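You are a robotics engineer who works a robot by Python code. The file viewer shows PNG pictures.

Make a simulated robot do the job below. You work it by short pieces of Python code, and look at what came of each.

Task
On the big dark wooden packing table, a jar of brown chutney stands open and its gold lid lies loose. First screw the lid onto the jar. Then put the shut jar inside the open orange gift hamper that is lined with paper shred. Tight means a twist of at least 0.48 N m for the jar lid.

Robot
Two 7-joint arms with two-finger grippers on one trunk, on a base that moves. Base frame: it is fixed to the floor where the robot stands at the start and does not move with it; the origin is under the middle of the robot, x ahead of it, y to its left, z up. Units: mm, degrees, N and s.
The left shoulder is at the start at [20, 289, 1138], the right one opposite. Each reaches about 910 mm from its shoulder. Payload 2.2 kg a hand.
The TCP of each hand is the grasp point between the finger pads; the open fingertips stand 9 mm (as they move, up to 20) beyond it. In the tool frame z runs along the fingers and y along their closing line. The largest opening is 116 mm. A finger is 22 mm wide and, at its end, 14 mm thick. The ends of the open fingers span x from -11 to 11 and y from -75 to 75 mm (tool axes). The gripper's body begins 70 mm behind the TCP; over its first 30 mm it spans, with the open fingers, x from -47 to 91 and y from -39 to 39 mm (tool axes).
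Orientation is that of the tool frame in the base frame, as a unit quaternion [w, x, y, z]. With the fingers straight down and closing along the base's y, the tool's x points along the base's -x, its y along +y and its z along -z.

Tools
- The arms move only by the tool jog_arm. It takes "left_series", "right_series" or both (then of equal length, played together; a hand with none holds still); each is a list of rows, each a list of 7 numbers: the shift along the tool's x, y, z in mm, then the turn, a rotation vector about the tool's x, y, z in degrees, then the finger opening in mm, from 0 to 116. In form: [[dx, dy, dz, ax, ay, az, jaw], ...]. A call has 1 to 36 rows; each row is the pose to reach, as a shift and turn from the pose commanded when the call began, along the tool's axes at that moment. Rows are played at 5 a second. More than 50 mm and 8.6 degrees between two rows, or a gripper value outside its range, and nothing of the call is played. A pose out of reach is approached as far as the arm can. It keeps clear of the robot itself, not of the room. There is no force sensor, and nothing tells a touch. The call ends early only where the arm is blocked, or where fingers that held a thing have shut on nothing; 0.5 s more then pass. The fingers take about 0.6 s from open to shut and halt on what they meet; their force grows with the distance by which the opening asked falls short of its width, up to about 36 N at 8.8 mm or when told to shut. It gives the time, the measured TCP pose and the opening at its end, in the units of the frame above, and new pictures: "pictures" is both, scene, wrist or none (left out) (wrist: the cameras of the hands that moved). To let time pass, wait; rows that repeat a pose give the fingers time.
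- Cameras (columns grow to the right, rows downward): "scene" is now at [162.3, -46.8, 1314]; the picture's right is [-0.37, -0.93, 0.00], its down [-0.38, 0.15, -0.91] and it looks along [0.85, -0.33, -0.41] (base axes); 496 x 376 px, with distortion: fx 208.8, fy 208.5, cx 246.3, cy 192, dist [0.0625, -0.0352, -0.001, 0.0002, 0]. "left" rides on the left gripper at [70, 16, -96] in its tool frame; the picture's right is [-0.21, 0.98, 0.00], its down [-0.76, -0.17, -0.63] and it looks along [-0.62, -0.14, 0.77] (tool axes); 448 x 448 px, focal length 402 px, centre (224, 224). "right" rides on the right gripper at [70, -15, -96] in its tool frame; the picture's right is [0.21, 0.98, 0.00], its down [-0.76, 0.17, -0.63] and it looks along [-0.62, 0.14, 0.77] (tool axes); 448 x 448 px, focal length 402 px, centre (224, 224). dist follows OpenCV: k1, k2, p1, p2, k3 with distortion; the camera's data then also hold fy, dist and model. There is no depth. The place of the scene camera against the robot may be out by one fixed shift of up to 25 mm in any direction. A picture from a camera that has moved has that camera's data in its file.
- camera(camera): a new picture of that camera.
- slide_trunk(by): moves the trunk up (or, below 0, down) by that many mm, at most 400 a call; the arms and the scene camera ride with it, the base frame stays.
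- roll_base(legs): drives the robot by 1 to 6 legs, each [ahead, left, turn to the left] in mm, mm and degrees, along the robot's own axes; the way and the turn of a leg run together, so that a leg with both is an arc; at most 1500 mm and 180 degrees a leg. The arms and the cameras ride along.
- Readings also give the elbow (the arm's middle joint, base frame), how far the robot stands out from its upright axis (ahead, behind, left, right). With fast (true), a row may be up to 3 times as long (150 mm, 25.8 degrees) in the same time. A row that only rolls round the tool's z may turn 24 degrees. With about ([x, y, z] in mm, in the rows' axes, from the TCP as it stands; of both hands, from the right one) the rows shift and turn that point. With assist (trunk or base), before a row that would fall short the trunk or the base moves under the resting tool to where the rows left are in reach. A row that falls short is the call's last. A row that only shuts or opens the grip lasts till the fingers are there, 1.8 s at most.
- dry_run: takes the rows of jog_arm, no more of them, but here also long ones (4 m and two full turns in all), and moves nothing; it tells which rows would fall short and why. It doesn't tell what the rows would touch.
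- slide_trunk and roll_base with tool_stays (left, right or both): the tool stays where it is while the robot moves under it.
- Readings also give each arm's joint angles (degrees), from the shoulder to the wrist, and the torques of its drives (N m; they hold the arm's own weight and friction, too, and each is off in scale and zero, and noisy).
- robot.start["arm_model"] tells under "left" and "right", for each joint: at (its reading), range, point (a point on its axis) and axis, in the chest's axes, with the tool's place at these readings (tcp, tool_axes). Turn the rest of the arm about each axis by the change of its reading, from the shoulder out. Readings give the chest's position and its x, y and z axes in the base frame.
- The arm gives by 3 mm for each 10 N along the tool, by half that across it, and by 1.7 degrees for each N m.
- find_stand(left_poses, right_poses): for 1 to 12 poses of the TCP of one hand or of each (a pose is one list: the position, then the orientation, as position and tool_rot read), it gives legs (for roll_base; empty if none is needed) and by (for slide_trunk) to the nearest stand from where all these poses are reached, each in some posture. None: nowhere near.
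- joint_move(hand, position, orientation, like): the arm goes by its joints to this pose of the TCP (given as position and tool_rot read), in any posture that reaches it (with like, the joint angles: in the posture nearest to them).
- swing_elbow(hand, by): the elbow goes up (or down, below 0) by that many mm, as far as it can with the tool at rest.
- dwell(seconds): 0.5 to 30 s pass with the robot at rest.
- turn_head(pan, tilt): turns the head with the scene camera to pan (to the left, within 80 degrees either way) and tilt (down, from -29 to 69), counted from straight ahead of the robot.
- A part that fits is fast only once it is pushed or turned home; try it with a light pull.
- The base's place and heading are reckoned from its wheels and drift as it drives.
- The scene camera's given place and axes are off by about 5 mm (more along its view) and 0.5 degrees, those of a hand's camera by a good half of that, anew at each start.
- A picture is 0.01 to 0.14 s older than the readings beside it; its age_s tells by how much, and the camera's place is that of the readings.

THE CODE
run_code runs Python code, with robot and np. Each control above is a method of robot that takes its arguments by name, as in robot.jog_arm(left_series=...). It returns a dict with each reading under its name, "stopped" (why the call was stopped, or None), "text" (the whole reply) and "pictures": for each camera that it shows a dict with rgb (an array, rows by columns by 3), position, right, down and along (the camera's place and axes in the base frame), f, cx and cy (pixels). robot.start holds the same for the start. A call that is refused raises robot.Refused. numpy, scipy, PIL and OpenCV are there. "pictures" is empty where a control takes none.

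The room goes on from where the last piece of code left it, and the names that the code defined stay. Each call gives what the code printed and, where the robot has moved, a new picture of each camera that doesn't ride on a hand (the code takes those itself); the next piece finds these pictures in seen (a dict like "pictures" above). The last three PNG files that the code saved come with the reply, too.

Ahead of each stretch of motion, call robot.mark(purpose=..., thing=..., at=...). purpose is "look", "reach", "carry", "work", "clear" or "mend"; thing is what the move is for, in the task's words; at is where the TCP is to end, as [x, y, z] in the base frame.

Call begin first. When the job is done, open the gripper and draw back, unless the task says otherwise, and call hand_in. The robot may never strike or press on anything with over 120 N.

Request:
begin()

```text
The code runs in /workdir/runs/start0.
t: 0.0
left_position: [475.1, -3.6, 1358.4]
left_tool_rot: [-0.001, 0.0, 1.0, 0.001]
left_grip_width: 114.5
left_joint angles: [151.4, -15.0, 35.3, 38.9, -5.8, -108.9, 35.7]
left_joint torques: [19.63, 11.83, 0.47, -11.62, 0.12, 0.07, 0.05]
left_elbow: [207.9, 178.3, 1428.0]
right_position: [382.2, -283.8, 1325.3]
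right_tool_rot: [0.0, 0.0, 1.0, 0.0]
right_grip_width: 114.3
right_joint angles: [154.4, 41.1, 67.8, 92.9, 137.7, 110.3, -128.9]
right_joint torques: [11.59, -6.79, 6.41, -4.69, 0.0, -0.04, -0.02]
right_elbow: [157.1, -503.9, 1396.4]
trunk travel left (down, up): [-281.0, 209.0]
robot x, y, heading: [1.6, -0.8, 0.0]
stands out: [529.0, 311.0, 356.0, 590.0]
chest position: [11.1, -3.7, 1138.1]
chest axes: [[0.9999, 0.0, -0.0103], [0.0, 1.0, 0.0025], [0.0103, -0.0025, 0.9999]]
head pan, tilt: [-21.4, 23.4]
at 0 s; pictures: scene
```

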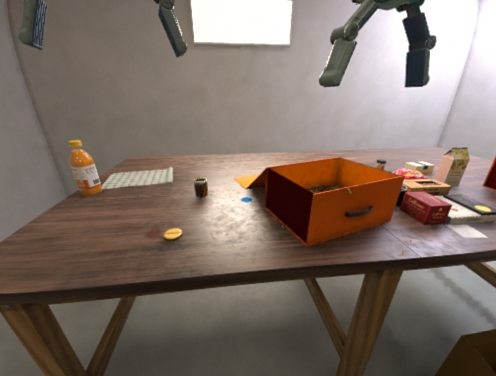

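```python
from PIL import Image
import cv2, json
s=robot.start
for k,v in s.items():
    if k not in('pictures','text'): print(k,v)
p=s['pictures']['scene']
print({k:v for k,v in p.items() if k!='rgb'})
def save(p,name,scale=2,crop=None):
    im=Image.fromarray(np.asarray(p['rgb']).astype(np.uint8))
    if crop: im=im.crop(crop)
    im=im.resize((int(im.width*scale),int(im.height*scale)),Image.LANCZOS)
    im.save(name)
save(p,'scene.png',3)
L=robot.camera(camera='left');R=robot.camera(camera='right')
print(L['text'])
save(L['pictures']['left'],'l.png');save(R['pictures']['right'],'r.png')
```

```text
stopped None
t 0.0
left_position [475.1, -3.6, 1358.4]
left_tool_rot [-0.001, 0.0, 1.0, 0.001]
left_grip_width 114.5
left_joint angles [151.4, -15.0, 35.3, 38.9, -5.8, -108.9, 35.7]
left_joint torques [19.63, 11.83, 0.47, -11.62, 0.12, 0.07, 0.05]
left_elbow [207.9, 178.3, 1428.0]
right_position [382.2, -283.8, 1325.3]
right_tool_rot [0.0, 0.0, 1.0, 0.0]
right_grip_width 114.3
right_joint angles [154.4, 41.1, 67.8, 92.9, 137.7, 110.3, -128.9]
right_joint torques [11.59, -6.79, 6.41, -4.69, 0.0, -0.04, -0.02]
right_elbow [157.1, -503.9, 1396.4]
trunk travel left (down, up) [-281.0, 209.0]
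robot x, y, heading [1.6, -0.8, 0.0]
stands out [529.0, 311.0, 356.0, 590.0]
chest position [11.1, -3.7, 1138.1]
chest axes [[0.9999, 0.0, -0.0103], [0.0, 1.0, 0.0025], [0.0103, -0.0025, 0.9999]]
head pan, tilt [-21.4, 23.4]
arm_model {'left': {'at': [151.36, -14.99, 35.3, 38.88, -5.85, -108.91, 35.68], 'range': [[-66.0, 170.0], [-23.0, 147.0], [-147.0, 147.0], [2.0, 144.0], [-164.0, 164.0], [-115.0, 115.0], [-172.0, 172.0]], 'point': [[8.3, 218.5, -0.9], [8.3, 291.4, -1.1], [58.0, 263.4, 92.1], [194.0, 180.6, 293.4], [269.0, 129.9, 359.3], [443.0, 4.1, 437.3], [444.1, 3.9, 382.3]], 'axis': [[0.0, -1.0, 0.0025], [-0.8825, 0.0012, 0.4703], [-0.4543, 0.2565, -0.8531], [0.6093, 0.7881, -0.0875], [-0.7616, 0.5509, -0.3413], [-0.5836, -0.812, -0.0083], [-0.0197, 0.0039, 0.9998]], 'slides': [False, False, False, False, False, False, False], 'tcp': [447.1, 3.3, 229.7], 'tool_axes': [[-0.9998, 0.0004, -0.0197], [0.0005, 1.0, -0.0039], [0.0197, -0.0039, -0.9998]]}, 'right': {'at': [154.44, 41.06, 67.77, 92.87, 137.7, 110.27, -128.9], 'range': [[-66.0, 170.0], [-23.0, 147.0], [-147.0, 147.0], [2.0, 144.0], [-164.0, 164.0], [-115.0, 115.0], [-172.0, 172.0]], 'point': [[8.3, -212.8, 0.2], [8.3, -285.7, 0.4], [43.1, -357.3, 75.2], [142.9, -502.3, 262.0], [216.5, -443.1, 322.1], [349.7, -276.1, 403.2], [350.8, -276.4, 348.2]], 'axis': [[0.0, -1.0, 0.0025], [0.9065, -0.0011, -0.4222], [0.3183, -0.6552, 0.6852], [-0.7342, 0.2868, 0.6154], [0.583, 0.7309, 0.3549], [-0.7772, 0.629, -0.0186], [0.0201, -0.0047, -0.9998]], 'slides': [False, False, False, False, False, False, False], 'tcp': [353.9, -277.1, 195.7], 'tool_axes': [[-0.9998, 0.0014, -0.0201], [0.0015, 1.0, -0.0047], [0.0201, -0.0047, -0.9998]]}}
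{'position': array([ 162.3,  -46.8, 1314. ]), 'right': array([-0.3655, -0.9308,  0.0014]), 'down': array([-0.3784,  0.1472, -0.9138]), 'along': array([ 0.8504, -0.3346, -0.4061]), 'f': 208.8, 'cx': 246.3, 'cy': 192.0, 'fy': 208.5, 'dist': array([ 0.0625, -0.0352, -0.001 ,  0.0002,  0.    ]), 'model': 'radial', 'age_s': 0.015}
taken
at 0 s; pictures: scene.png, l.png, r.png
```

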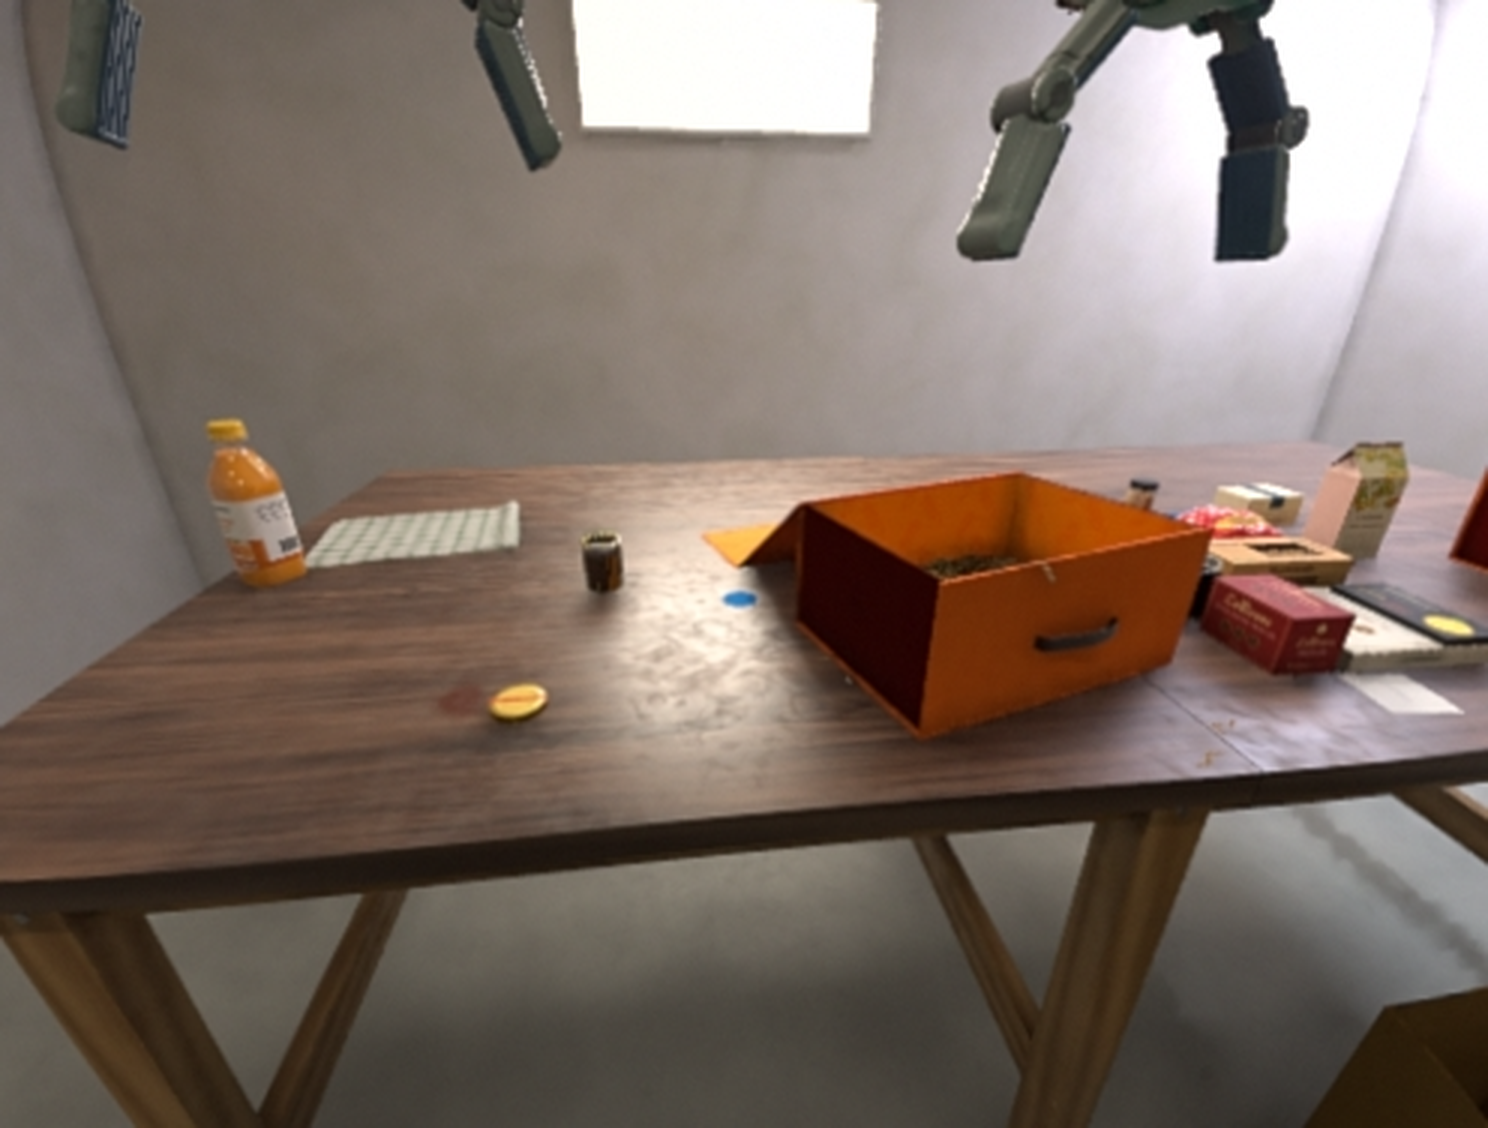

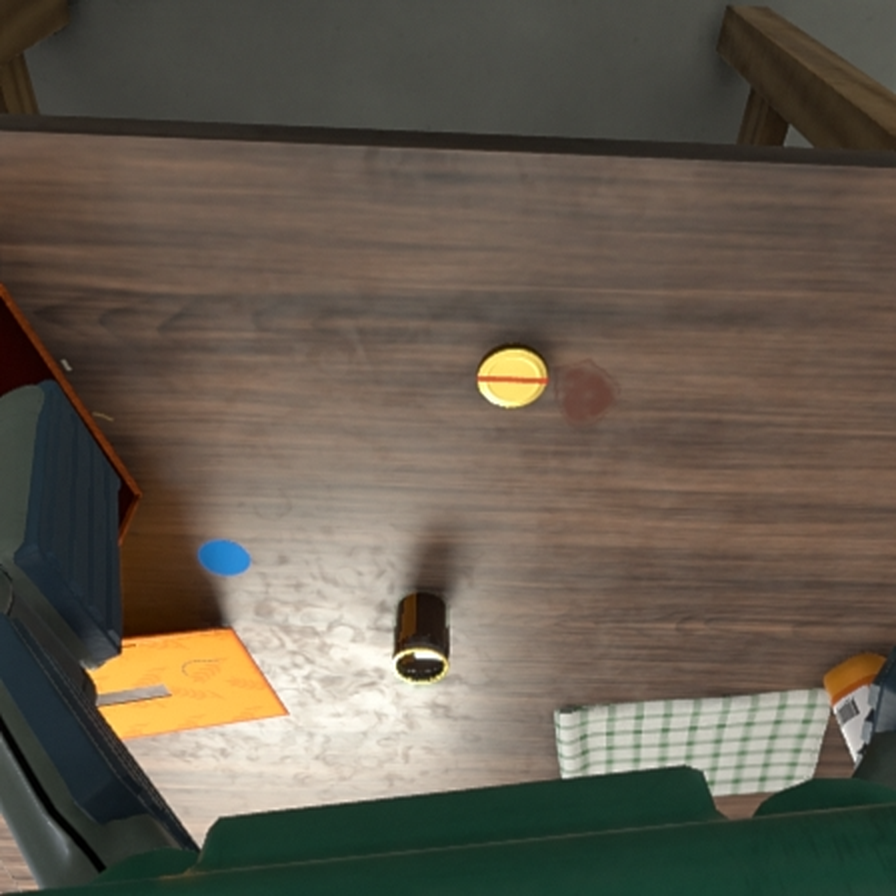

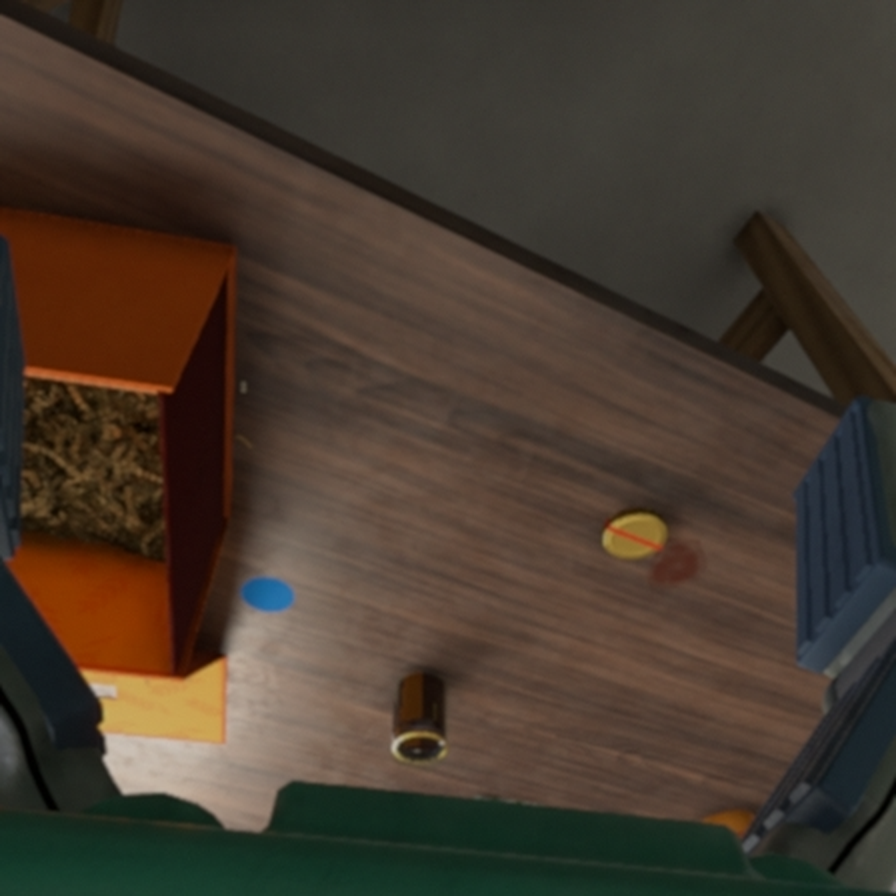

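```python
from scipy.spatial.transform import Rotation as Rot
P0={'scene':p,'left':L['pictures']['left'],'right':R['pictures']['right']}
def ray(p,u,v):
    if 'dist' in p:
        K=np.array([[p['f'],0,p['cx']],[0,p['fy'],p['cy']],[0,0,1]])
        x,y=cv2.undistortPoints(np.array([[[u,v]]],float),K,np.array(p['dist']))[0,0]
    else:
        x=(u-p['cx'])/p['f'];y=(v-p['cy'])/p['f']
    d=np.array(p['along'])+x*np.array(p['right'])+y*np.array(p['down'])
    return np.array(p['position'],float),d/np.linalg.norm(d)
def proj(p,X):
    X=np.atleast_2d(X)-np.array(p['position'])
    c=np.stack([X@p['right'],X@p['down'],X@p['along']],1)
    if 'dist' in p:
        K=np.array([[p['f'],0,p['cx']],[0,p['fy'],p['cy']],[0,0,1]])
        return cv2.projectPoints(c,np.zeros(3),np.zeros(3),K,np.array(p['dist']))[0][:,0]
    return np.stack([p['cx']+p['f']*c[:,0]/c[:,2],p['cy']+p['f']*c[:,1]/c[:,2]],1)
def tri(obs):
    A=np.zeros((3,3));b=np.zeros(3);rs=[ray(*o) for o in obs]
    for o,d in rs:
        M=np.eye(3)-np.outer(d,d);A+=M;b+=M@o
    X=np.linalg.solve(A,b)
    return X.round(1),[round(float(np.linalg.norm(np.cross(X-o,d))),1) for o,d in rs]
def onz(p,u,v,z):
    o,d=ray(p,u,v);return o+d*(z-o[2])/d[2]
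S,l,r=P0['scene'],P0['left'],P0['right']
for k in('left','right'):print({a:b for a,b in P0[k].items() if a!='rgb'})
print('lid',tri([(S,518/3,699/3),(l,513/2,378/2),(r,635/2,537/2)]),tri([(l,513/2,378/2),(r,635/2,537/2)]))
print('jar top',tri([(S,601/3,539/3),(l,421/2,666/2),(r,419/2,746/2)]),tri([(l,421/2,666/2),(r,419/2,746/2)]))
print('blue',tri([(S,739/3,598/3),(l,224/2,557/2),(r,267/2,594/2)]),tri([(l,224/2,557/2),(r,267/2,594/2)]))
print('hamper bottom corner',tri([(S,921/3,738/3),(r,235/2,246/2)]))
print('hamper top corner',tri([(S,941/3,582/3),(r,170/2,391/2)]))
print('hamper back top corner',tri([(S,806/3,503/3),(r,177/2,675/2)]))
print('hamper back bot corner',tri([(S,797/3,622/3),(r,229/2,520/2),(l,140/2,495/2)]))
save(l,'a.png',8,(180,280,250,360));save(l,'b.png',8,(220,155,320,225));save(S,'c.png',8,(150,160,270,250))
```

```text
{'position': array([ 403.3,   11.6, 1454.4]), 'right': array([ 2.160e-01,  9.764e-01, -1.000e-04]), 'down': array([ 0.7564, -0.1673,  0.6325]), 'along': array([ 0.6175, -0.1366, -0.7746]), 'f': 402.4, 'cx': 224.0, 'cy': 224.0, 'age_s': 0.026}
{'position': array([ 310.6, -299.4, 1421.7]), 'right': array([-0.213 ,  0.9771, -0.001 ]), 'down': array([0.7557, 0.1653, 0.6337]), 'along': array([ 0.6194,  0.1342, -0.7735]), 'f': 402.4, 'cx': 224.0, 'cy': 224.0, 'age_s': 0.034}
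lid (array([778.7, -25.5, 913.9]), [8.0, 9.6, 2.7]) (array([787.8, -18.8, 901.6]), [4.6, 4.6])
jar top (array([1048.4, -167.7,  982.2]), [9.2, 10.7, 1.6]) (array([1068.4, -164.1,  967. ]), [4.0, 4.0])
blue (array([ 933. , -342.1,  908. ]), [8.4, 10.0, 3.4]) (array([ 945.3, -341.9,  895.8]), [5.3, 5.3])
hamper bottom corner (array([ 565.6, -391.3,  921.6]), [6.0, 6.0])
hamper top corner (array([ 564.7, -389. , 1089.7]), [5.2, 5.2])
hamper back top corner (array([ 806.2, -383.2, 1091.9]), [4.0, 4.0])
hamper back bot corner (array([ 833.8, -383.8,  911.3]), [11.1, 5.4, 10.2])
at 0 s; pictures: a.png, b.png, c.png
```

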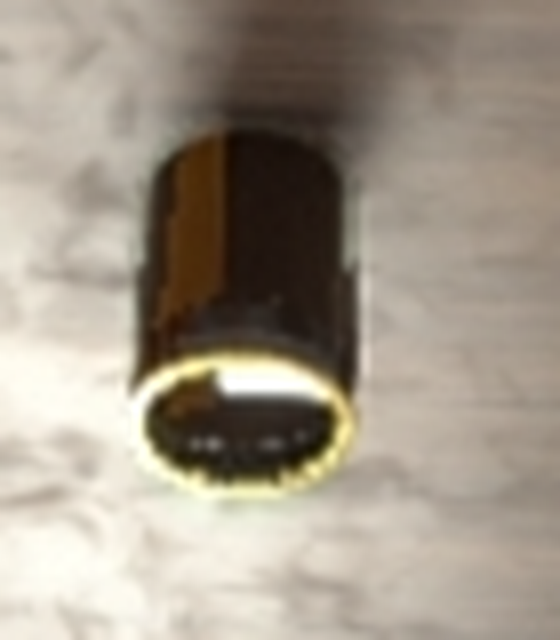

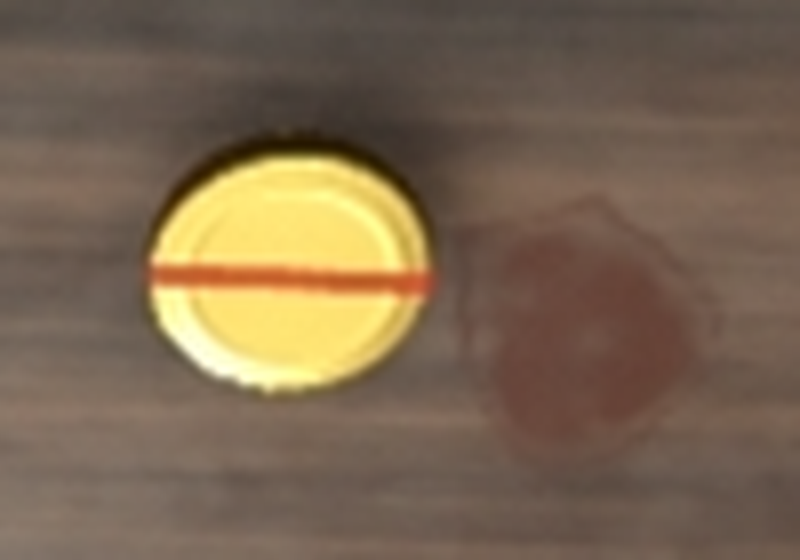

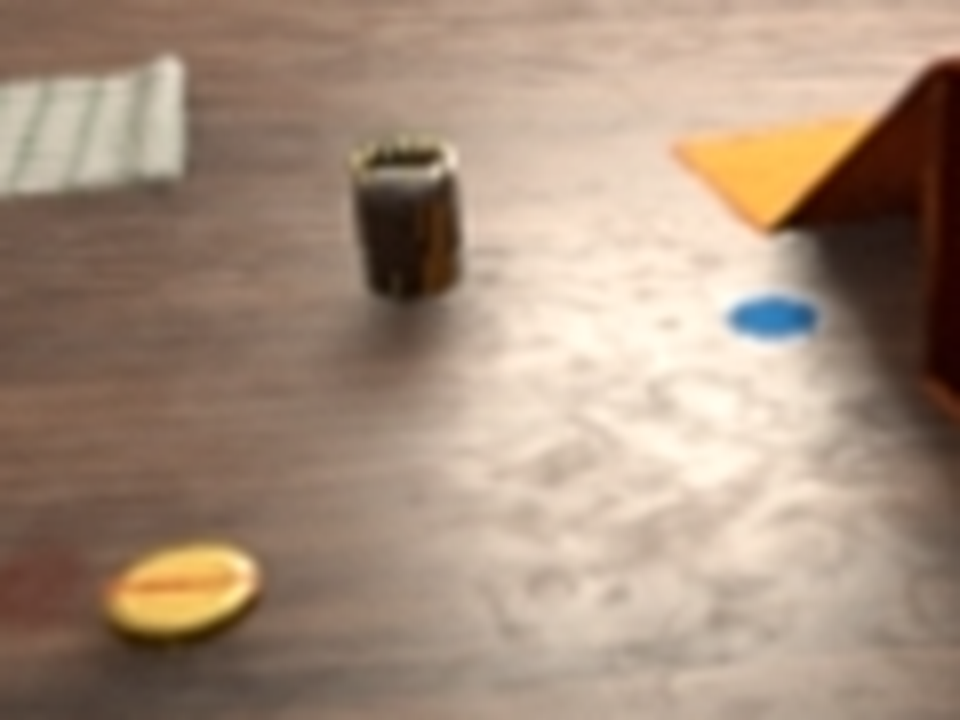

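```python
np.set_printoptions(precision=1,suppress=True)
zt=900
print('edge l',[onz(l,u/2,v/2,zt) for u,v in[(0,131),(450,148),(895,167)]])
print('edge r',[onz(r,u/2,v/2,zt) for u,v in[(0,14),(450,233),(830,415)]])
print('edge S',[onz(S,u/3,v/3,zt+12) for u,v in[(0,882),(700,820),(1480,752)]])
print('hamper top',[onz(S,u/3,v/3,1090) for u,v in[(941,582),(806,503),(1022,473),(1213,531)]])
print('hamper bot',[onz(S,u/3,v/3,915) for u,v in[(921,738),(797,622),(1170,664)]])
print('leg foot',tri([(l,745/2,10/2),(r,757/2,215/2)]), onz(l,745/2,10/2,0),onz(r,757/2,215/2,0))
print('bottle',onz(S,272/3,575/3,912))
print('flap',[onz(l,u/2,v/2,zt) for u,v in[(233,629),(289,714)]])
print('leg tops',[onz(S,u/3,v/3,860) for u,v in[(70,915),(1150,815)]])
print('leg', [onz(l,20/2,110/2,z) for z in (0,200,400,600)],[onz(r,95/2,35/2,z) for z in (0,200,400,600)])
print('leg', [onz(l,65/2,15/2,z) for z in (0,200,400,600)])
```

```text
edge l [array([ 511.3, -321.1,  900. ]), array([587.7, -27.8, 900. ]), array([666.9, 270.1, 900. ])]
edge r [array([ 465.3, -532.9,  900. ]), array([ 541.3, -248.2,  900. ]), array([628.4,  86.2, 900. ])]
edge S [array([678.1, 342.9, 912. ]), array([ 546.6, -163.3,  912. ]), array([ 357.8, -886.8,  912. ])]
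hamper top [array([ 556.6, -388.2, 1090. ]), array([ 802. , -384.3, 1090. ]), array([ 814.6, -721. , 1090. ]), array([ 560.4, -724.4, 1090. ])]
hamper bot [array([ 565.8, -398.8,  915. ]), array([ 827.4, -392.6,  915. ]), array([ 576.7, -753.5,  915. ])]
leg foot (array([ 820.7,  457. , -140.9]), [10.7, 10.7]) [774.5 420.8   0. ] [784.1 385.9   0. ]
bottle [1268.   293.2  912. ]
flap [array([1043.3, -369.9,  900. ]), array([1211.9, -365.6,  900. ])]
leg tops [array([685.5, 318.8, 860. ]), array([ 450.7, -579.5,  860. ])]
leg [array([ 661.9, -807.2,    0. ]), array([ 626.3, -694.6,  200. ]), array([ 590.8, -582. ,  400. ]), array([ 555.2, -469.4,  600. ])] [array([ 731.3, -790.3,    0. ]), array([ 672.2, -721.2,  200. ]), array([ 613. , -652.2,  400. ]), array([ 553.8, -583.1,  600. ])]
leg [array([ 543.9, -655.4,    0. ]), array([ 524.5, -563.6,  200. ]), array([ 505.2, -471.9,  400. ]), array([ 485.9, -380.2,  600. ])]
at 0 s; pictures: none, as the robot has not moved
```

```python
robot.mark(purpose="look",thing="packing table and the floor before the base",at=[475,-4,1358])
o=robot.turn_head(pan=0,tilt=48)
print(o['text'])
S1=o['pictures']['scene'];print({k:np.round(v,3).tolist() if k!='model' else v for k,v in S1.items() if k!='rgb'})
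save(S1,'scene.png',3)
```

```text
t: 1.3
left_position: [475.1, -3.4, 1358.1]
left_tool_rot: [-0.001, 0.0, 1.0, 0.001]
left_grip_width: 114.5
left_joint angles: [151.3, -15.0, 35.3, 38.9, -5.9, -109.0, 35.7]
left_joint torques: [20.33, 10.62, 0.68, -11.58, 0.07, 0.01, 0.04]
left_elbow: [207.9, 178.3, 1428.0]
right_position: [382.2, -283.7, 1325.0]
right_tool_rot: [-0.001, 0.0, 1.0, 0.001]
right_grip_width: 114.3
right_joint angles: [154.4, 41.1, 67.8, 92.9, 137.7, 110.3, -128.9]
right_joint torques: [11.61, -6.35, 6.39, -4.82, 0.0, -0.05, 0.0]
right_elbow: [157.1, -503.9, 1396.4]
trunk travel left (down, up): [-281.0, 209.0]
robot x, y, heading: [1.6, -0.8, 0.0]
stands out: [529.0, 311.0, 356.0, 590.0]
chest position: [11.1, -3.6, 1138.1]
chest axes: [[0.9999, 0.0, -0.0103], [0.0, 1.0, 0.0025], [0.0103, -0.0025, 0.9999]]
head pan, tilt: [0.0, 48.0]
{'position': [149.3, -3.2, 1267.0], 'right': [0.0, -1.0, -0.002], 'down': [-0.749, 0.002, -0.662], 'along': [0.662, 0.002, -0.749], 'f': 208.8, 'cx': 246.3, 'cy': 192.0, 'fy': 208.5, 'dist': [0.062, -0.035, -0.001, 0.0, 0.0], 'model': 'radial', 'age_s': 0.042}
at 1 s; pictures: scene, scene.png
```

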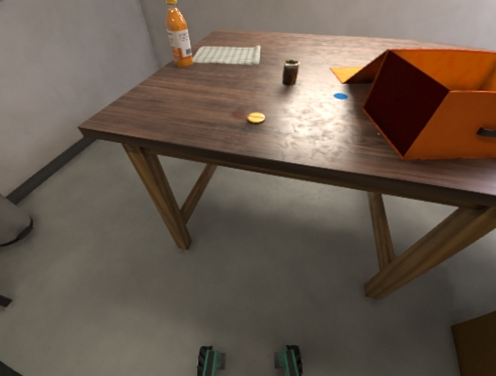

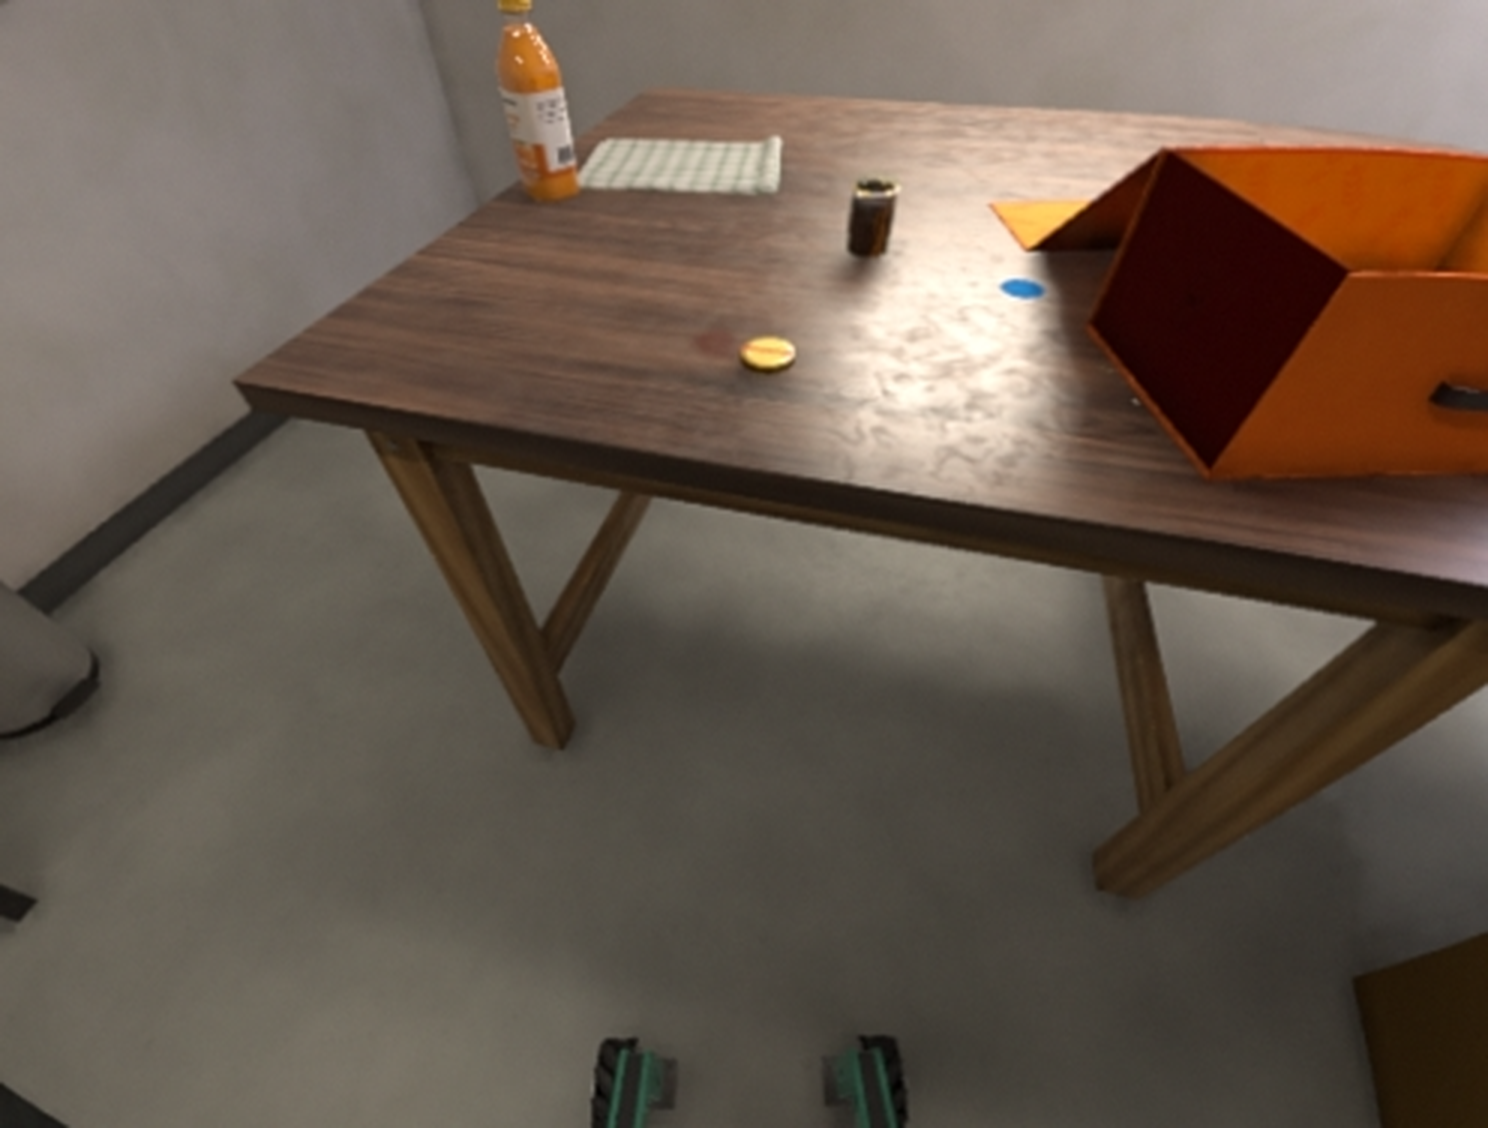

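```python
print('wheels',[onz(S1,u/3,v/3,80) for u,v in[(595,1040),(905,1040)]])
print('feet',[onz(S1,u/3,v/3,0) for u,v in[(565,745),(1100,888),(1357,980)]])
AM=s['arm_model']
from scipy.optimize import least_squares
def fk(h,q):
    m=AM[h];T=np.eye(4);pts=[]
    for i in range(7):
        a=np.array(m['axis'][i]);a=a/np.linalg.norm(a);pt=np.array(m['point'][i])
        pts.append(T[:3,:3]@pt+T[:3,3])
        Rm=Rot.from_rotvec(a*np.radians(q[i]-m['at'][i])).as_matrix()
        Ti=np.eye(4);Ti[:3,:3]=Rm;Ti[:3,3]=pt-Rm@pt
        T=T@Ti
    return T[:3,:3]@np.array(m['tcp'])+T[:3,3],T[:3,:3]@np.array(m['tool_axes']).T,np.array(pts)
def chest(o):return np.array(o['chest position']),np.array(o['chest axes']).T
def fkw(h,q,ch):
    a,b,c=fk(h,q);return ch[0]+ch[1]@a,ch[1]@b,ch[0]+c@ch[1].T
for h in('left','right'):
    a,b,c=fkw(h,o[h+'_joint angles'],chest(o));print(a,o[h+'_position'],c[3],o[h+'_elbow'],np.round(b,3).tolist())
    a,b,c=fk(h,[0,0,0,90,0,0,0]);print(a,b)
def q2R(q):return Rot.from_quat([q[1],q[2],q[3],q[0]]).as_matrix()
def R2q(R):
    x=Rot.from_matrix(R).as_quat();return [float(x[3]),float(x[0]),float(x[1]),float(x[2])]
def Rz(a):return Rot.from_euler('z',a,degrees=True).as_matrix()
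RD=np.diag([-1.,1,-1])
def Rdown(yaw):return Rz(yaw)@RD
def Rside(yaw,tilt):
    t=np.radians(tilt);z=np.array([np.cos(t),0,-np.sin(t)]);x=np.array([np.sin(t),0,np.cos(t)])
    return Rz(yaw)@np.stack([x,np.cross(z,x),z],1)
def ik(h,P,Rm,ch,q0,w=0.02):
    rg=np.array(AM[h]['range'])
    def f(q):
        a,b,c=fkw(h,q,ch)
        return np.r_[a-P,Rot.from_matrix(b@Rm.T).as_rotvec()*300,w*(q-q0)]
    r_=least_squares(f,np.clip(q0,rg[:,0]+1,rg[:,1]-1),bounds=(rg[:,0],rg[:,1]))
    return r_.x,np.linalg.norm(r_.fun[:6]),fkw(h,r_.x,ch)[2][3]
def chat(x,y,hd,dz=0):
    c=chest(o);return Rz(hd)@c[0]+[x,y,dz],Rz(hd)@c[1]
ch=chat(300,0,-10)
for nm,h,P,Rm,q0 in[('jar','left',[1060,-165,940],Rside(-38,12),[50,20,0,60,0,0,0]),('work','left',[740,-50,940],Rside(-75,12),[30,40,0,80,0,0,0]),
   ('lid','right',[785,-20,920],Rdown(0),o['right_joint angles']),('lid','right',[785,-20,920],Rdown(90),o['right_joint angles']),('w','right',[740,-50,985],Rdown(-90),o['right_joint angles']),('ham','right',[690,-520,1200],Rdown(0),o['right_joint angles']),('ham','right',[690,-520,1020],Rdown(0),o['right_joint angles'])]:
    print(nm,*ik(h,np.array(P),Rm,ch,np.array(q0,float)))
```

```text
wheels [array([263.4, 216.7,  80. ]), array([ 263.6, -250.1,   80. ])]
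feet [array([780. , 376.8,   0. ]), array([ 498.9, -664.6,    0. ]), array([  350.8, -1045.8,     0. ])]
[ 460.5   -0.6 1362.6] [475.1, -3.4, 1358.1] [ 208.4  176.2 1429.7] [207.9, 178.3, 1428.0] [[-1.0, -0.0, 0.007], [-0.0, 1.0, 0.001], [-0.007, 0.001, -1.0]]
[-562.5  290.4 -402.2] [[-0. -0. -1.]
 [ 0.  1. -0.]
 [ 1. -0. -0.]]
[ 366.9 -281.4 1329.2] [382.2, -283.7, 1325.0] [ 156.8 -506.8 1397.1] [157.1, -503.9, 1396.4] [[-1.0, 0.001, 0.009], [0.001, 1.0, -0.002], [-0.009, -0.002, -1.0]]
[-562.5 -286.7 -400.8] [[-0. -0. -1.]
 [ 0.  1. -0.]
 [ 1. -0. -0.]]
jar [ 69.    7.4 102.   59.5   0.7  24.   69.8] 0.01590667101591574 [ 709.7  237.2 1012.9]
work [108.6  29.9  38.4 125.2 123.7 -39.2 -31.9] 0.03790100265867315 [ 708.9  387.4 1218.1]
lid [ 110.6   -5.7   61.    78.5  118.8   66.1 -117.4] 0.00580669513968948 [ 616.5 -285.4 1250.1]
lid [ 103.8    1.2   72.2   98.4   90.    70.  -172. ] 98.04318779052097 [ 623.6 -328.2 1215.2]
w [137.1 -11.1  42.3  92.2 153.1  51.3 -43.3] 0.01301033780007382 [ 537.9 -243.8 1380.8]
ham [ 141.8   54.5   58.5   87.   117.3  104.2 -162.2] 0.004188380889288818 [ 374.8 -591.9 1311. ]
ham [ 131.5   62.2   50.3  102.1  107.3   84.7 -157.4] 0.00522900686119139 [ 368.9 -621.5 1249.2]
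at 1 s; pictures: none, as the robot has not moved
```

```python
robot.mark(purpose="reach",thing="gold lid",at=[785,-20,920])
o=robot.roll_base(legs=[[300,20,-10]])
print(o['text'])
def pics():return {k:robot.camera(camera=k)['pictures'][k] for k in('scene','left','right')}
P1=pics()
save(P1['scene'],'scene.png',3);save(P1['left'],'l.png');save(P1['right'],'r.png')
```

```text
t: 3.4
left_position: [762.2, -92.2, 1360.7]
left_tool_rot: [0.002, 0.088, 0.996, 0.0]
left_grip_width: 114.5
left_joint angles: [149.5, -15.6, 34.9, 36.0, -6.2, -110.0, 35.3]
left_joint torques: [18.61, 10.6, 0.11, -11.25, -0.01, -0.04, -0.01]
left_elbow: [541.7, 124.4, 1424.6]
right_position: [621.2, -352.6, 1324.8]
right_tool_rot: [0.001, 0.087, 0.996, -0.001]
right_grip_width: 114.3
right_joint angles: [153.6, 40.5, 67.6, 91.8, 137.3, 110.2, -129.6]
right_joint torques: [10.64, -6.44, 5.89, -4.91, -0.1, -0.18, -0.03]
right_elbow: [371.7, -532.8, 1398.5]
trunk travel left (down, up): [-281.0, 209.0]
robot x, y, heading: [295.7, -5.7, -10.1]
stands out: [525.0, 306.0, 357.0, 587.0]
chest position: [300.5, -10.6, 1136.2]
chest axes: [[0.9845, -0.1751, -0.0022], [0.1751, 0.9845, 0.0019], [0.0018, -0.0023, 1.0]]
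head pan, tilt: [0.0, 47.9]
at 3 s; pictures: scene, scene.png, l.png, r.png
```

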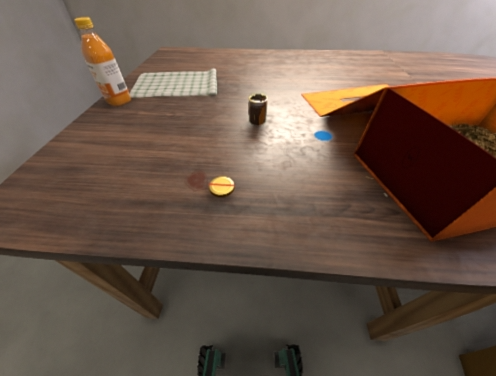

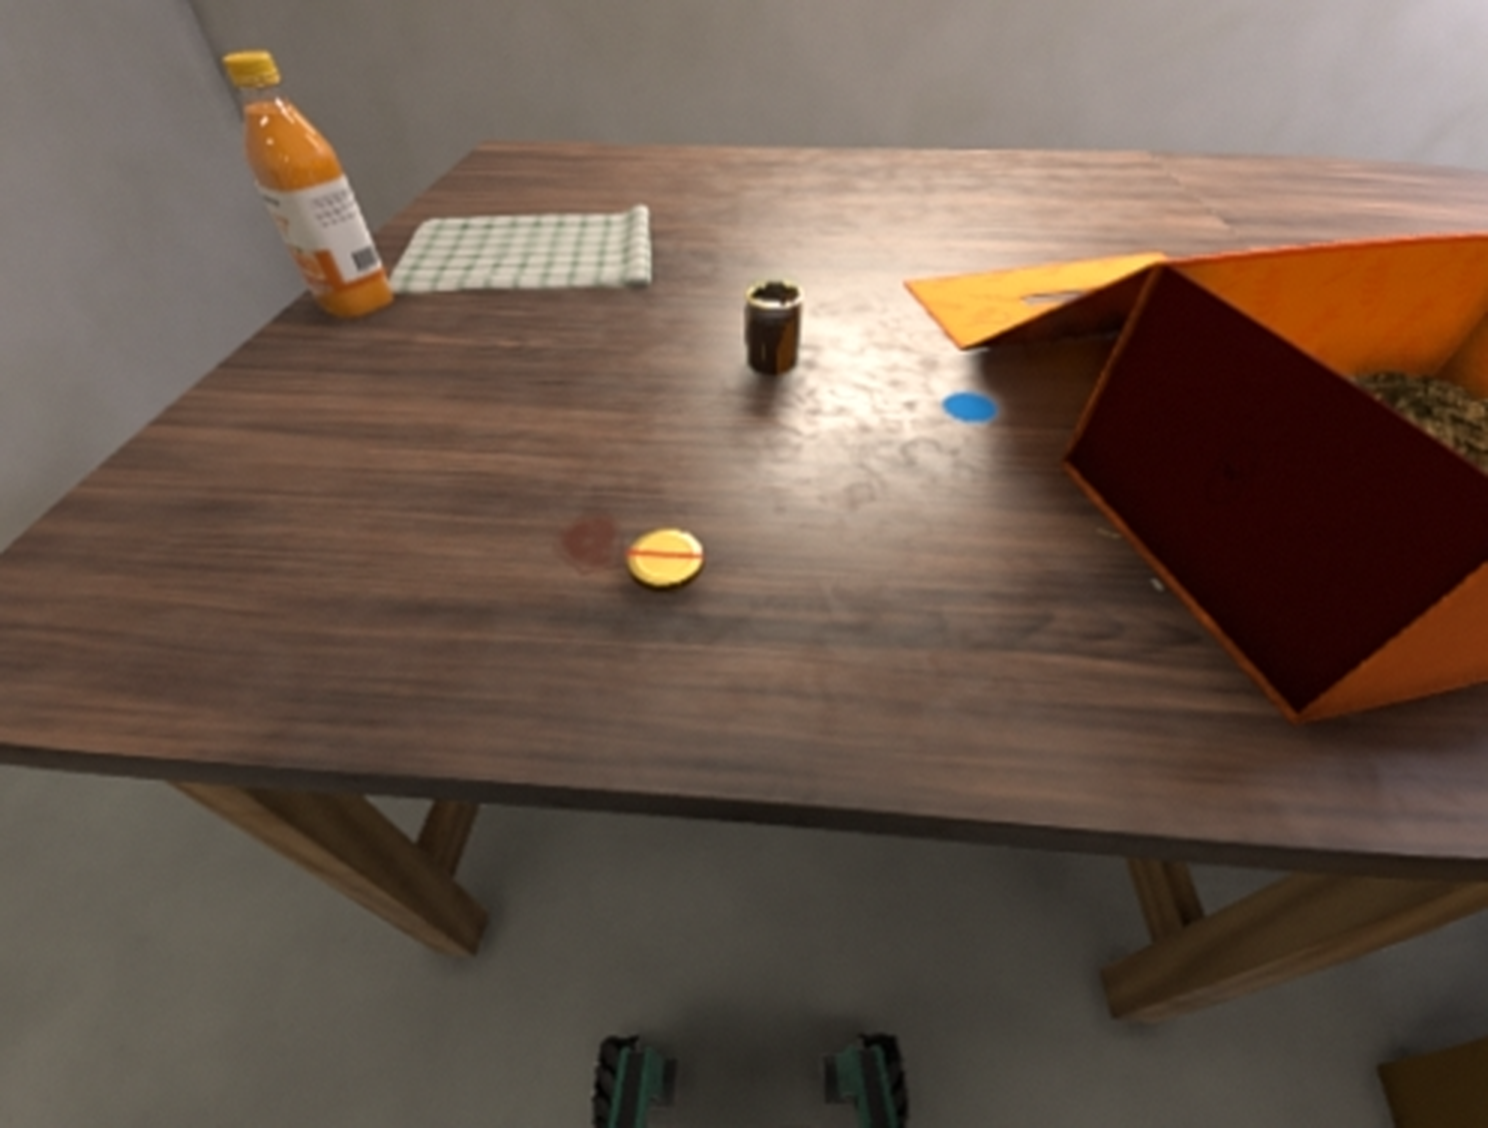

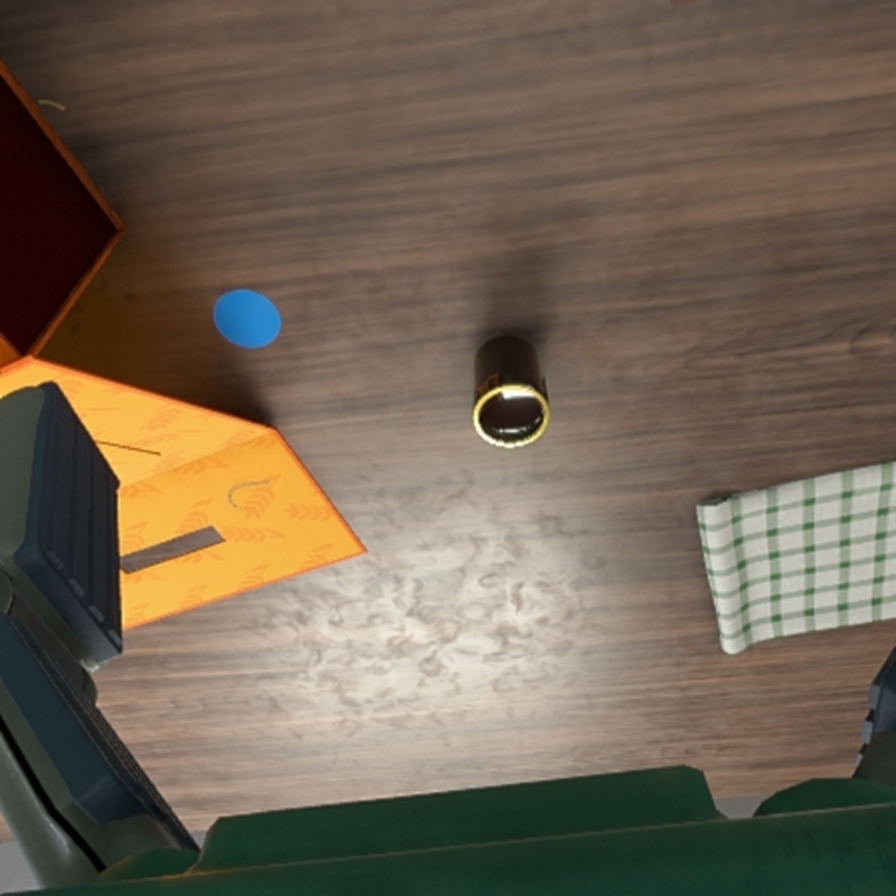

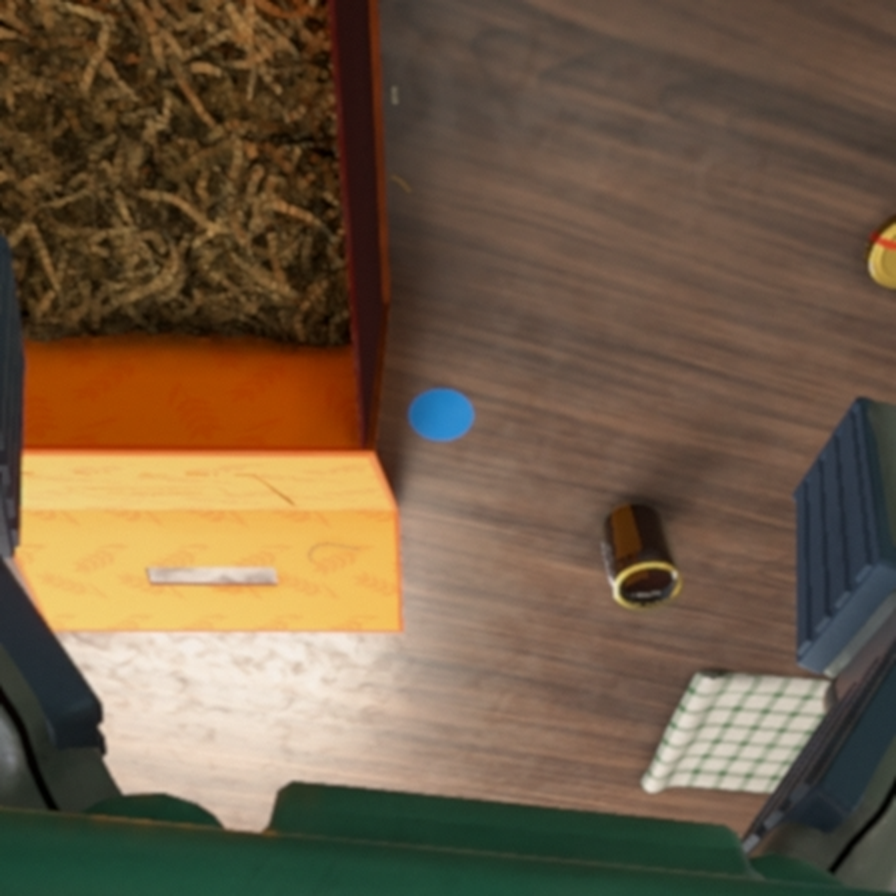

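```python
S2,l1,r1=P1['scene'],P1['left'],P1['right']
print('blue',tri([(l1,247.5/2,318.5/2),(r1,441.5/2,414.5/2)]),tri([(l1,247.5/2,318.5/2),(l,224/2,557/2)]),tri([(r1,441.5/2,414.5/2),(r,267/2,594/2)]),tri([(S2,970/3,407/3),(S1,1022/3,288/3)]))
print('jar',tri([(l1,511.5/2,415.5/2),(r1,646.5/2,584.5/2)]),tri([(l1,511.5/2,415.5/2),(l,421/2,666/2)]),tri([(r1,646.5/2,584.5/2),(r,419/2,746/2)]),tri([(S2,774/3,294/3),(S1,877/3,186/3)]))
print('lid',tri([(S2,666/3,554/3),(S1,768/3,351/3)]),onz(S2,666/3,554/3,920))
print('ham top back',tri([(l1,30/2,356/2),(r1,374/2,452/2)]),tri([(r,188/2,677/2),(r1,374/2,452/2)]))
print('crumb',tri([(r,243/2,387/2),(r1,395/2,95/2)]),tri([(r,243/2,387/2),(l,67/2,365/2)]))
from scipy.spatial.transform import Slerp
CMD={h:[np.array(o[h+'_position']),q2R(o[h+'_tool_rot']),114.5] for h in('left','right')}
def rows_of(h,poses):
    P,Rm,_=CMD[h]
    return [[*map(float,Rm.T@(np.array(p_)-P)),*map(float,Rot.from_matrix(Rm.T@R_).as_rotvec(degrees=True)),float(g)] for p_,R_,g in poses]
def ease(n):
    t=np.arange(1,n+1)/n;return 0.45*t+0.55*(3*t*t-2*t**3)
def path(a,b,n,via=None):
    sl=Slerp([0,1],Rot.from_matrix([a[1],b[1]]));out=[]
    for t in ease(n):
        t=min(t,1)
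        pts=[np.array(x,float) for x in [a[0]]+(via or [])+[b[0]]]
        while len(pts)>1:pts=[(1-t)*x+t*y for x,y in zip(pts,pts[1:])]
        out.append((pts[0],sl(t).as_matrix(),a[2]+(b[2]-a[2])*t))
    return out
def sim(h,poses,q=None,every=3):
    q=np.array(o[h+'_joint angles']) if q is None else q
    for i,(p_,R_,g) in enumerate(poses):
        q,e,el=ik(h,p_,R_,chest(o),q)
        if i%every==0 or i==len(poses)-1:print(i,p_,q,round(e,1),el)
    return q
LA=(np.array([830,110,1010.]),Rside(-55,12),100)
print(np.degrees(Rot.from_matrix(CMD['left'][1].T@LA[1]).magnitude()))
pl=path(CMD['left'],LA,26)
sim('left',pl)
print(robot.dry_run(left_series=rows_of('left',pl))['text'])
RA=(np.array([770,-40,1040.]),Rdown(35),85)
pr=path(CMD['right'],RA,26,[[680,-200,1300]])
sim('right',pr)
print(robot.dry_run(left_series=rows_of('left',pl),right_series=rows_of('right',pr))['text'])
```

```text
blue (array([ 941.3, -343. ,  892.2]), [4.9, 4.9]) (array([ 932.4, -334.4,  902. ]), [0.3, 0.3]) (array([ 932.2, -344. ,  912.4]), [1.7, 1.7]) (array([ 914. , -342.1,  922.1]), [1.3, 1.3])
jar (array([1060.3, -165.1,  964.3]), [4.1, 4.1]) (array([1044.8, -158.6,  979.4]), [1.2, 1.2]) (array([1046.6, -171.2,  982.9]), [2.3, 2.3]) (array([1022.4, -171.3,  997.2]), [0.5, 0.5])
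lid (array([770.1, -34.8, 923.8]), [1.8, 1.8]) [773.5 -36.6 920. ]
ham top back (array([ 837.6, -383.9, 1068.6]), [4.1, 4.1]) (array([ 838.7, -381.7, 1074.3]), [3.7, 3.7])
crumb (array([ 694.1, -380.4,  910.1]), [1.8, 1.8]) (array([ 699.3, -378.8,  895.9]), [5.0, 5.0])
145.54064475339055
0 [ 763.5  -88.2 1353.8] [ 146.6  -15.6   34.3   33.3   -5.7 -110.4   36.8] 0.0 [ 546.3  125.4 1411.9]
3 [ 769.3  -71.1 1324.1] [150.8  -8.   34.2  51.1  -0.4 -97.6  44.8] 0.0 [ 539.7  174.2 1437.2]
6 [ 777.1  -47.9 1283.8] [153.6   0.4  32.   68.4   5.9 -82.6  52.2] 0.0 [ 537.7  229.3 1451.4]
9 [ 786.2  -20.5 1236.4] [155.    9.3  28.6  84.9  13.1 -65.8  57.2] 0.0 [ 540.2  288.  1453. ]
12 [ 796.1    8.9 1185.3] [154.2  19.3  25.5  99.7  21.3 -48.1  58.6] 0.0 [ 550.1  350.6 1438.1]
15 [ 806.    38.3 1134.3] [150.   31.9  25.4 111.7  29.9 -30.2  55.9] 0.0 [ 569.1  421.9 1396.5]
18 [ 815.1   65.7 1086.9] [139.   48.6  33.  120.3  36.9 -12.2  49.8] 0.0 [ 587.3  500.3 1311.3]
21 [ 822.9   88.9 1046.6] [111.7  64.8  58.7 125.3  34.5   4.3  48.5] 0.0 [ 584.5  558.  1187.9]
24 [ 828.7  106.  1016.9] [ 80.9  69.8  86.6 127.7  16.7  12.9  64.1] 0.0 [ 567.9  574.  1110.2]
25 [ 830.  110. 1010.] [ 74.7  70.1  91.8 128.1  11.9  14.6  68.7] 0.0 [ 563.6  575.5 1097. ]
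every row is in reach
0 [ 623.5 -346.6 1323.7] [ 151.7   39.3   67.4   89.8  136.5  109.8 -131.8] 0.0 [ 370.6 -524.4 1395.9]
3 [ 633.8 -320.7 1317.1] [ 150.    36.5   68.7   89.7  137.   107.8 -133.2] 0.0 [ 385.  -511.7 1400.2]
6 [ 648.5 -285.3 1302.6] [ 147.4   32.7   70.2   89.8  137.2  104.6 -135.3] 0.0 [ 405.9 -494.2 1403.3]
9 [ 666.8 -243.5 1277.6] [ 143.9   28.2   71.6   90.1  136.7  100.3 -137.8] 0.0 [ 432.9 -472.3 1402.6]
12 [ 687.8 -198.2 1241.2] [ 139.6   22.9   72.6   90.1  135.1   95.3 -140.6] 0.0 [ 465.  -446.1 1395.9]
15 [ 710.1 -152.5 1194.8] [ 134.5   17.1   72.9   89.2  132.4   89.9 -143.7] 0.0 [ 499.9 -415.7 1381.6]
18 [ 732.  -109.8 1142.7] [ 129.    10.9   72.4   87.   129.2   85.  -147.1] 0.0 [ 533.4 -382.5 1359.7]
21 [ 751.6  -73.3 1091.7] [ 123.7    5.1   71.3   83.6  126.    81.1 -150.5] 0.0 [ 561.1 -349.8 1333. ]
24 [ 766.5  -46.3 1050.1] [ 119.3    0.4   70.1   79.7  123.5   78.5 -153.7] 0.0 [ 579.7 -322.9 1307.8]
25 [ 770.  -40. 1040.] [ 118.2   -0.8   69.8   78.6  122.9   77.9 -154.5] 0.0 [ 583.7 -316.2 1301.1]
every row is in reach
at 3 s; pictures: scene
```

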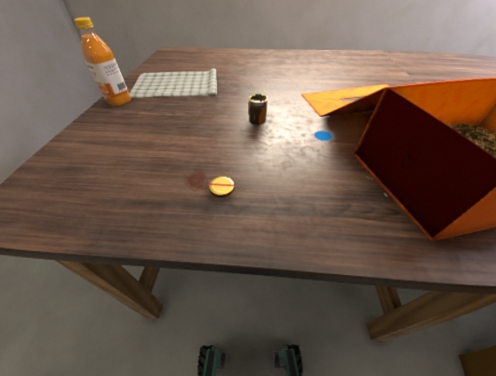

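```python
LOG=[]
def go(left=None,right=None,pictures='none',**kw):
    global o
    a={}
    if left is not None:a['left_series']=rows_of('left',left)
    if right is not None:a['right_series']=rows_of('right',right)
    o=robot.jog_arm(**a,**kw)
    print('stopped',o['stopped'],'t',o['t'],'chest',o['chest position'])
    for h,ps in(('left',left),('right',right)):
        if ps is not None:CMD[h]=[np.array(ps[-1][0],float),ps[-1][1],ps[-1][2]]
        print(h,o[h+'_position'],'err',np.array(o[h+'_position'])-CMD[h][0],'rot err',np.round(Rot.from_matrix(q2R(o[h+'_tool_rot'])@CMD[h][1].T).as_rotvec(degrees=True),2).tolist(),'grip',o[h+'_grip_width'],'\n  q',o[h+'_joint angles'],'tq',o[h+'_joint torques'],'elbow',o[h+'_elbow'])
    if o['stopped']:print(o['text'])
    return o
def snap(sv=True):
    P=pics();P['o']=o;LOG.append(P)
    if sv:save(P['scene'],'scene.png',3);save(P['left'],'l.png');save(P['right'],'r.png')
    return P
LA=(np.array([795,150,1010.]),Rside(-65,12),95)
RA=(np.array([755,-42,1030.]),Rdown(35),85)
pl=path(CMD['left'],LA,24,[[780,110,1250]]);pr=path(CMD['right'],RA,24,[[680,-200,1290]])
print(min(np.linalg.norm((a[0]-b[0])[:2]) for a,b in zip(pl,pr)))
d=robot.dry_run(left_series=rows_of('left',pl),right_series=rows_of('right',pr))['text'];print(d)
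if d.startswith('every row'):
    robot.mark(purpose="reach",thing="gold lid",at=[778,-25,925])
    go(pl,pr);P2=snap()
```

```text
196.1224107541002
every row is in reach
stopped None t 9.6 chest [302.2, -4.8, 1137.2]
left [796.1, 149.5, 1008.4] err [ 1.1 -0.5 -1.6] rot err [-0.43, 0.02, -0.08] grip 94.4 
  q [112.4, 77.3, 49.5, 130.0, 56.7, -6.1, 24.1] tq [13.98, -6.37, 11.74, 1.26, 0.23, -1.3, -0.01] elbow [530.3, 598.9, 1160.9]
right [756.2, -40.6, 1030.9] err [1.2 1.4 0.9] rot err [0.33, 0.1, -0.09] grip 82.1 
  q [119.4, 1.5, 70.4, 85.5, 122.0, 75.6, -150.1] tq [18.64, 2.92, 8.13, -3.71, 0.01, -0.03, -0.01] elbow [587.9, -330.2, 1304.6]
at 10 s; pictures: scene, scene.png, l.png, r.png
```

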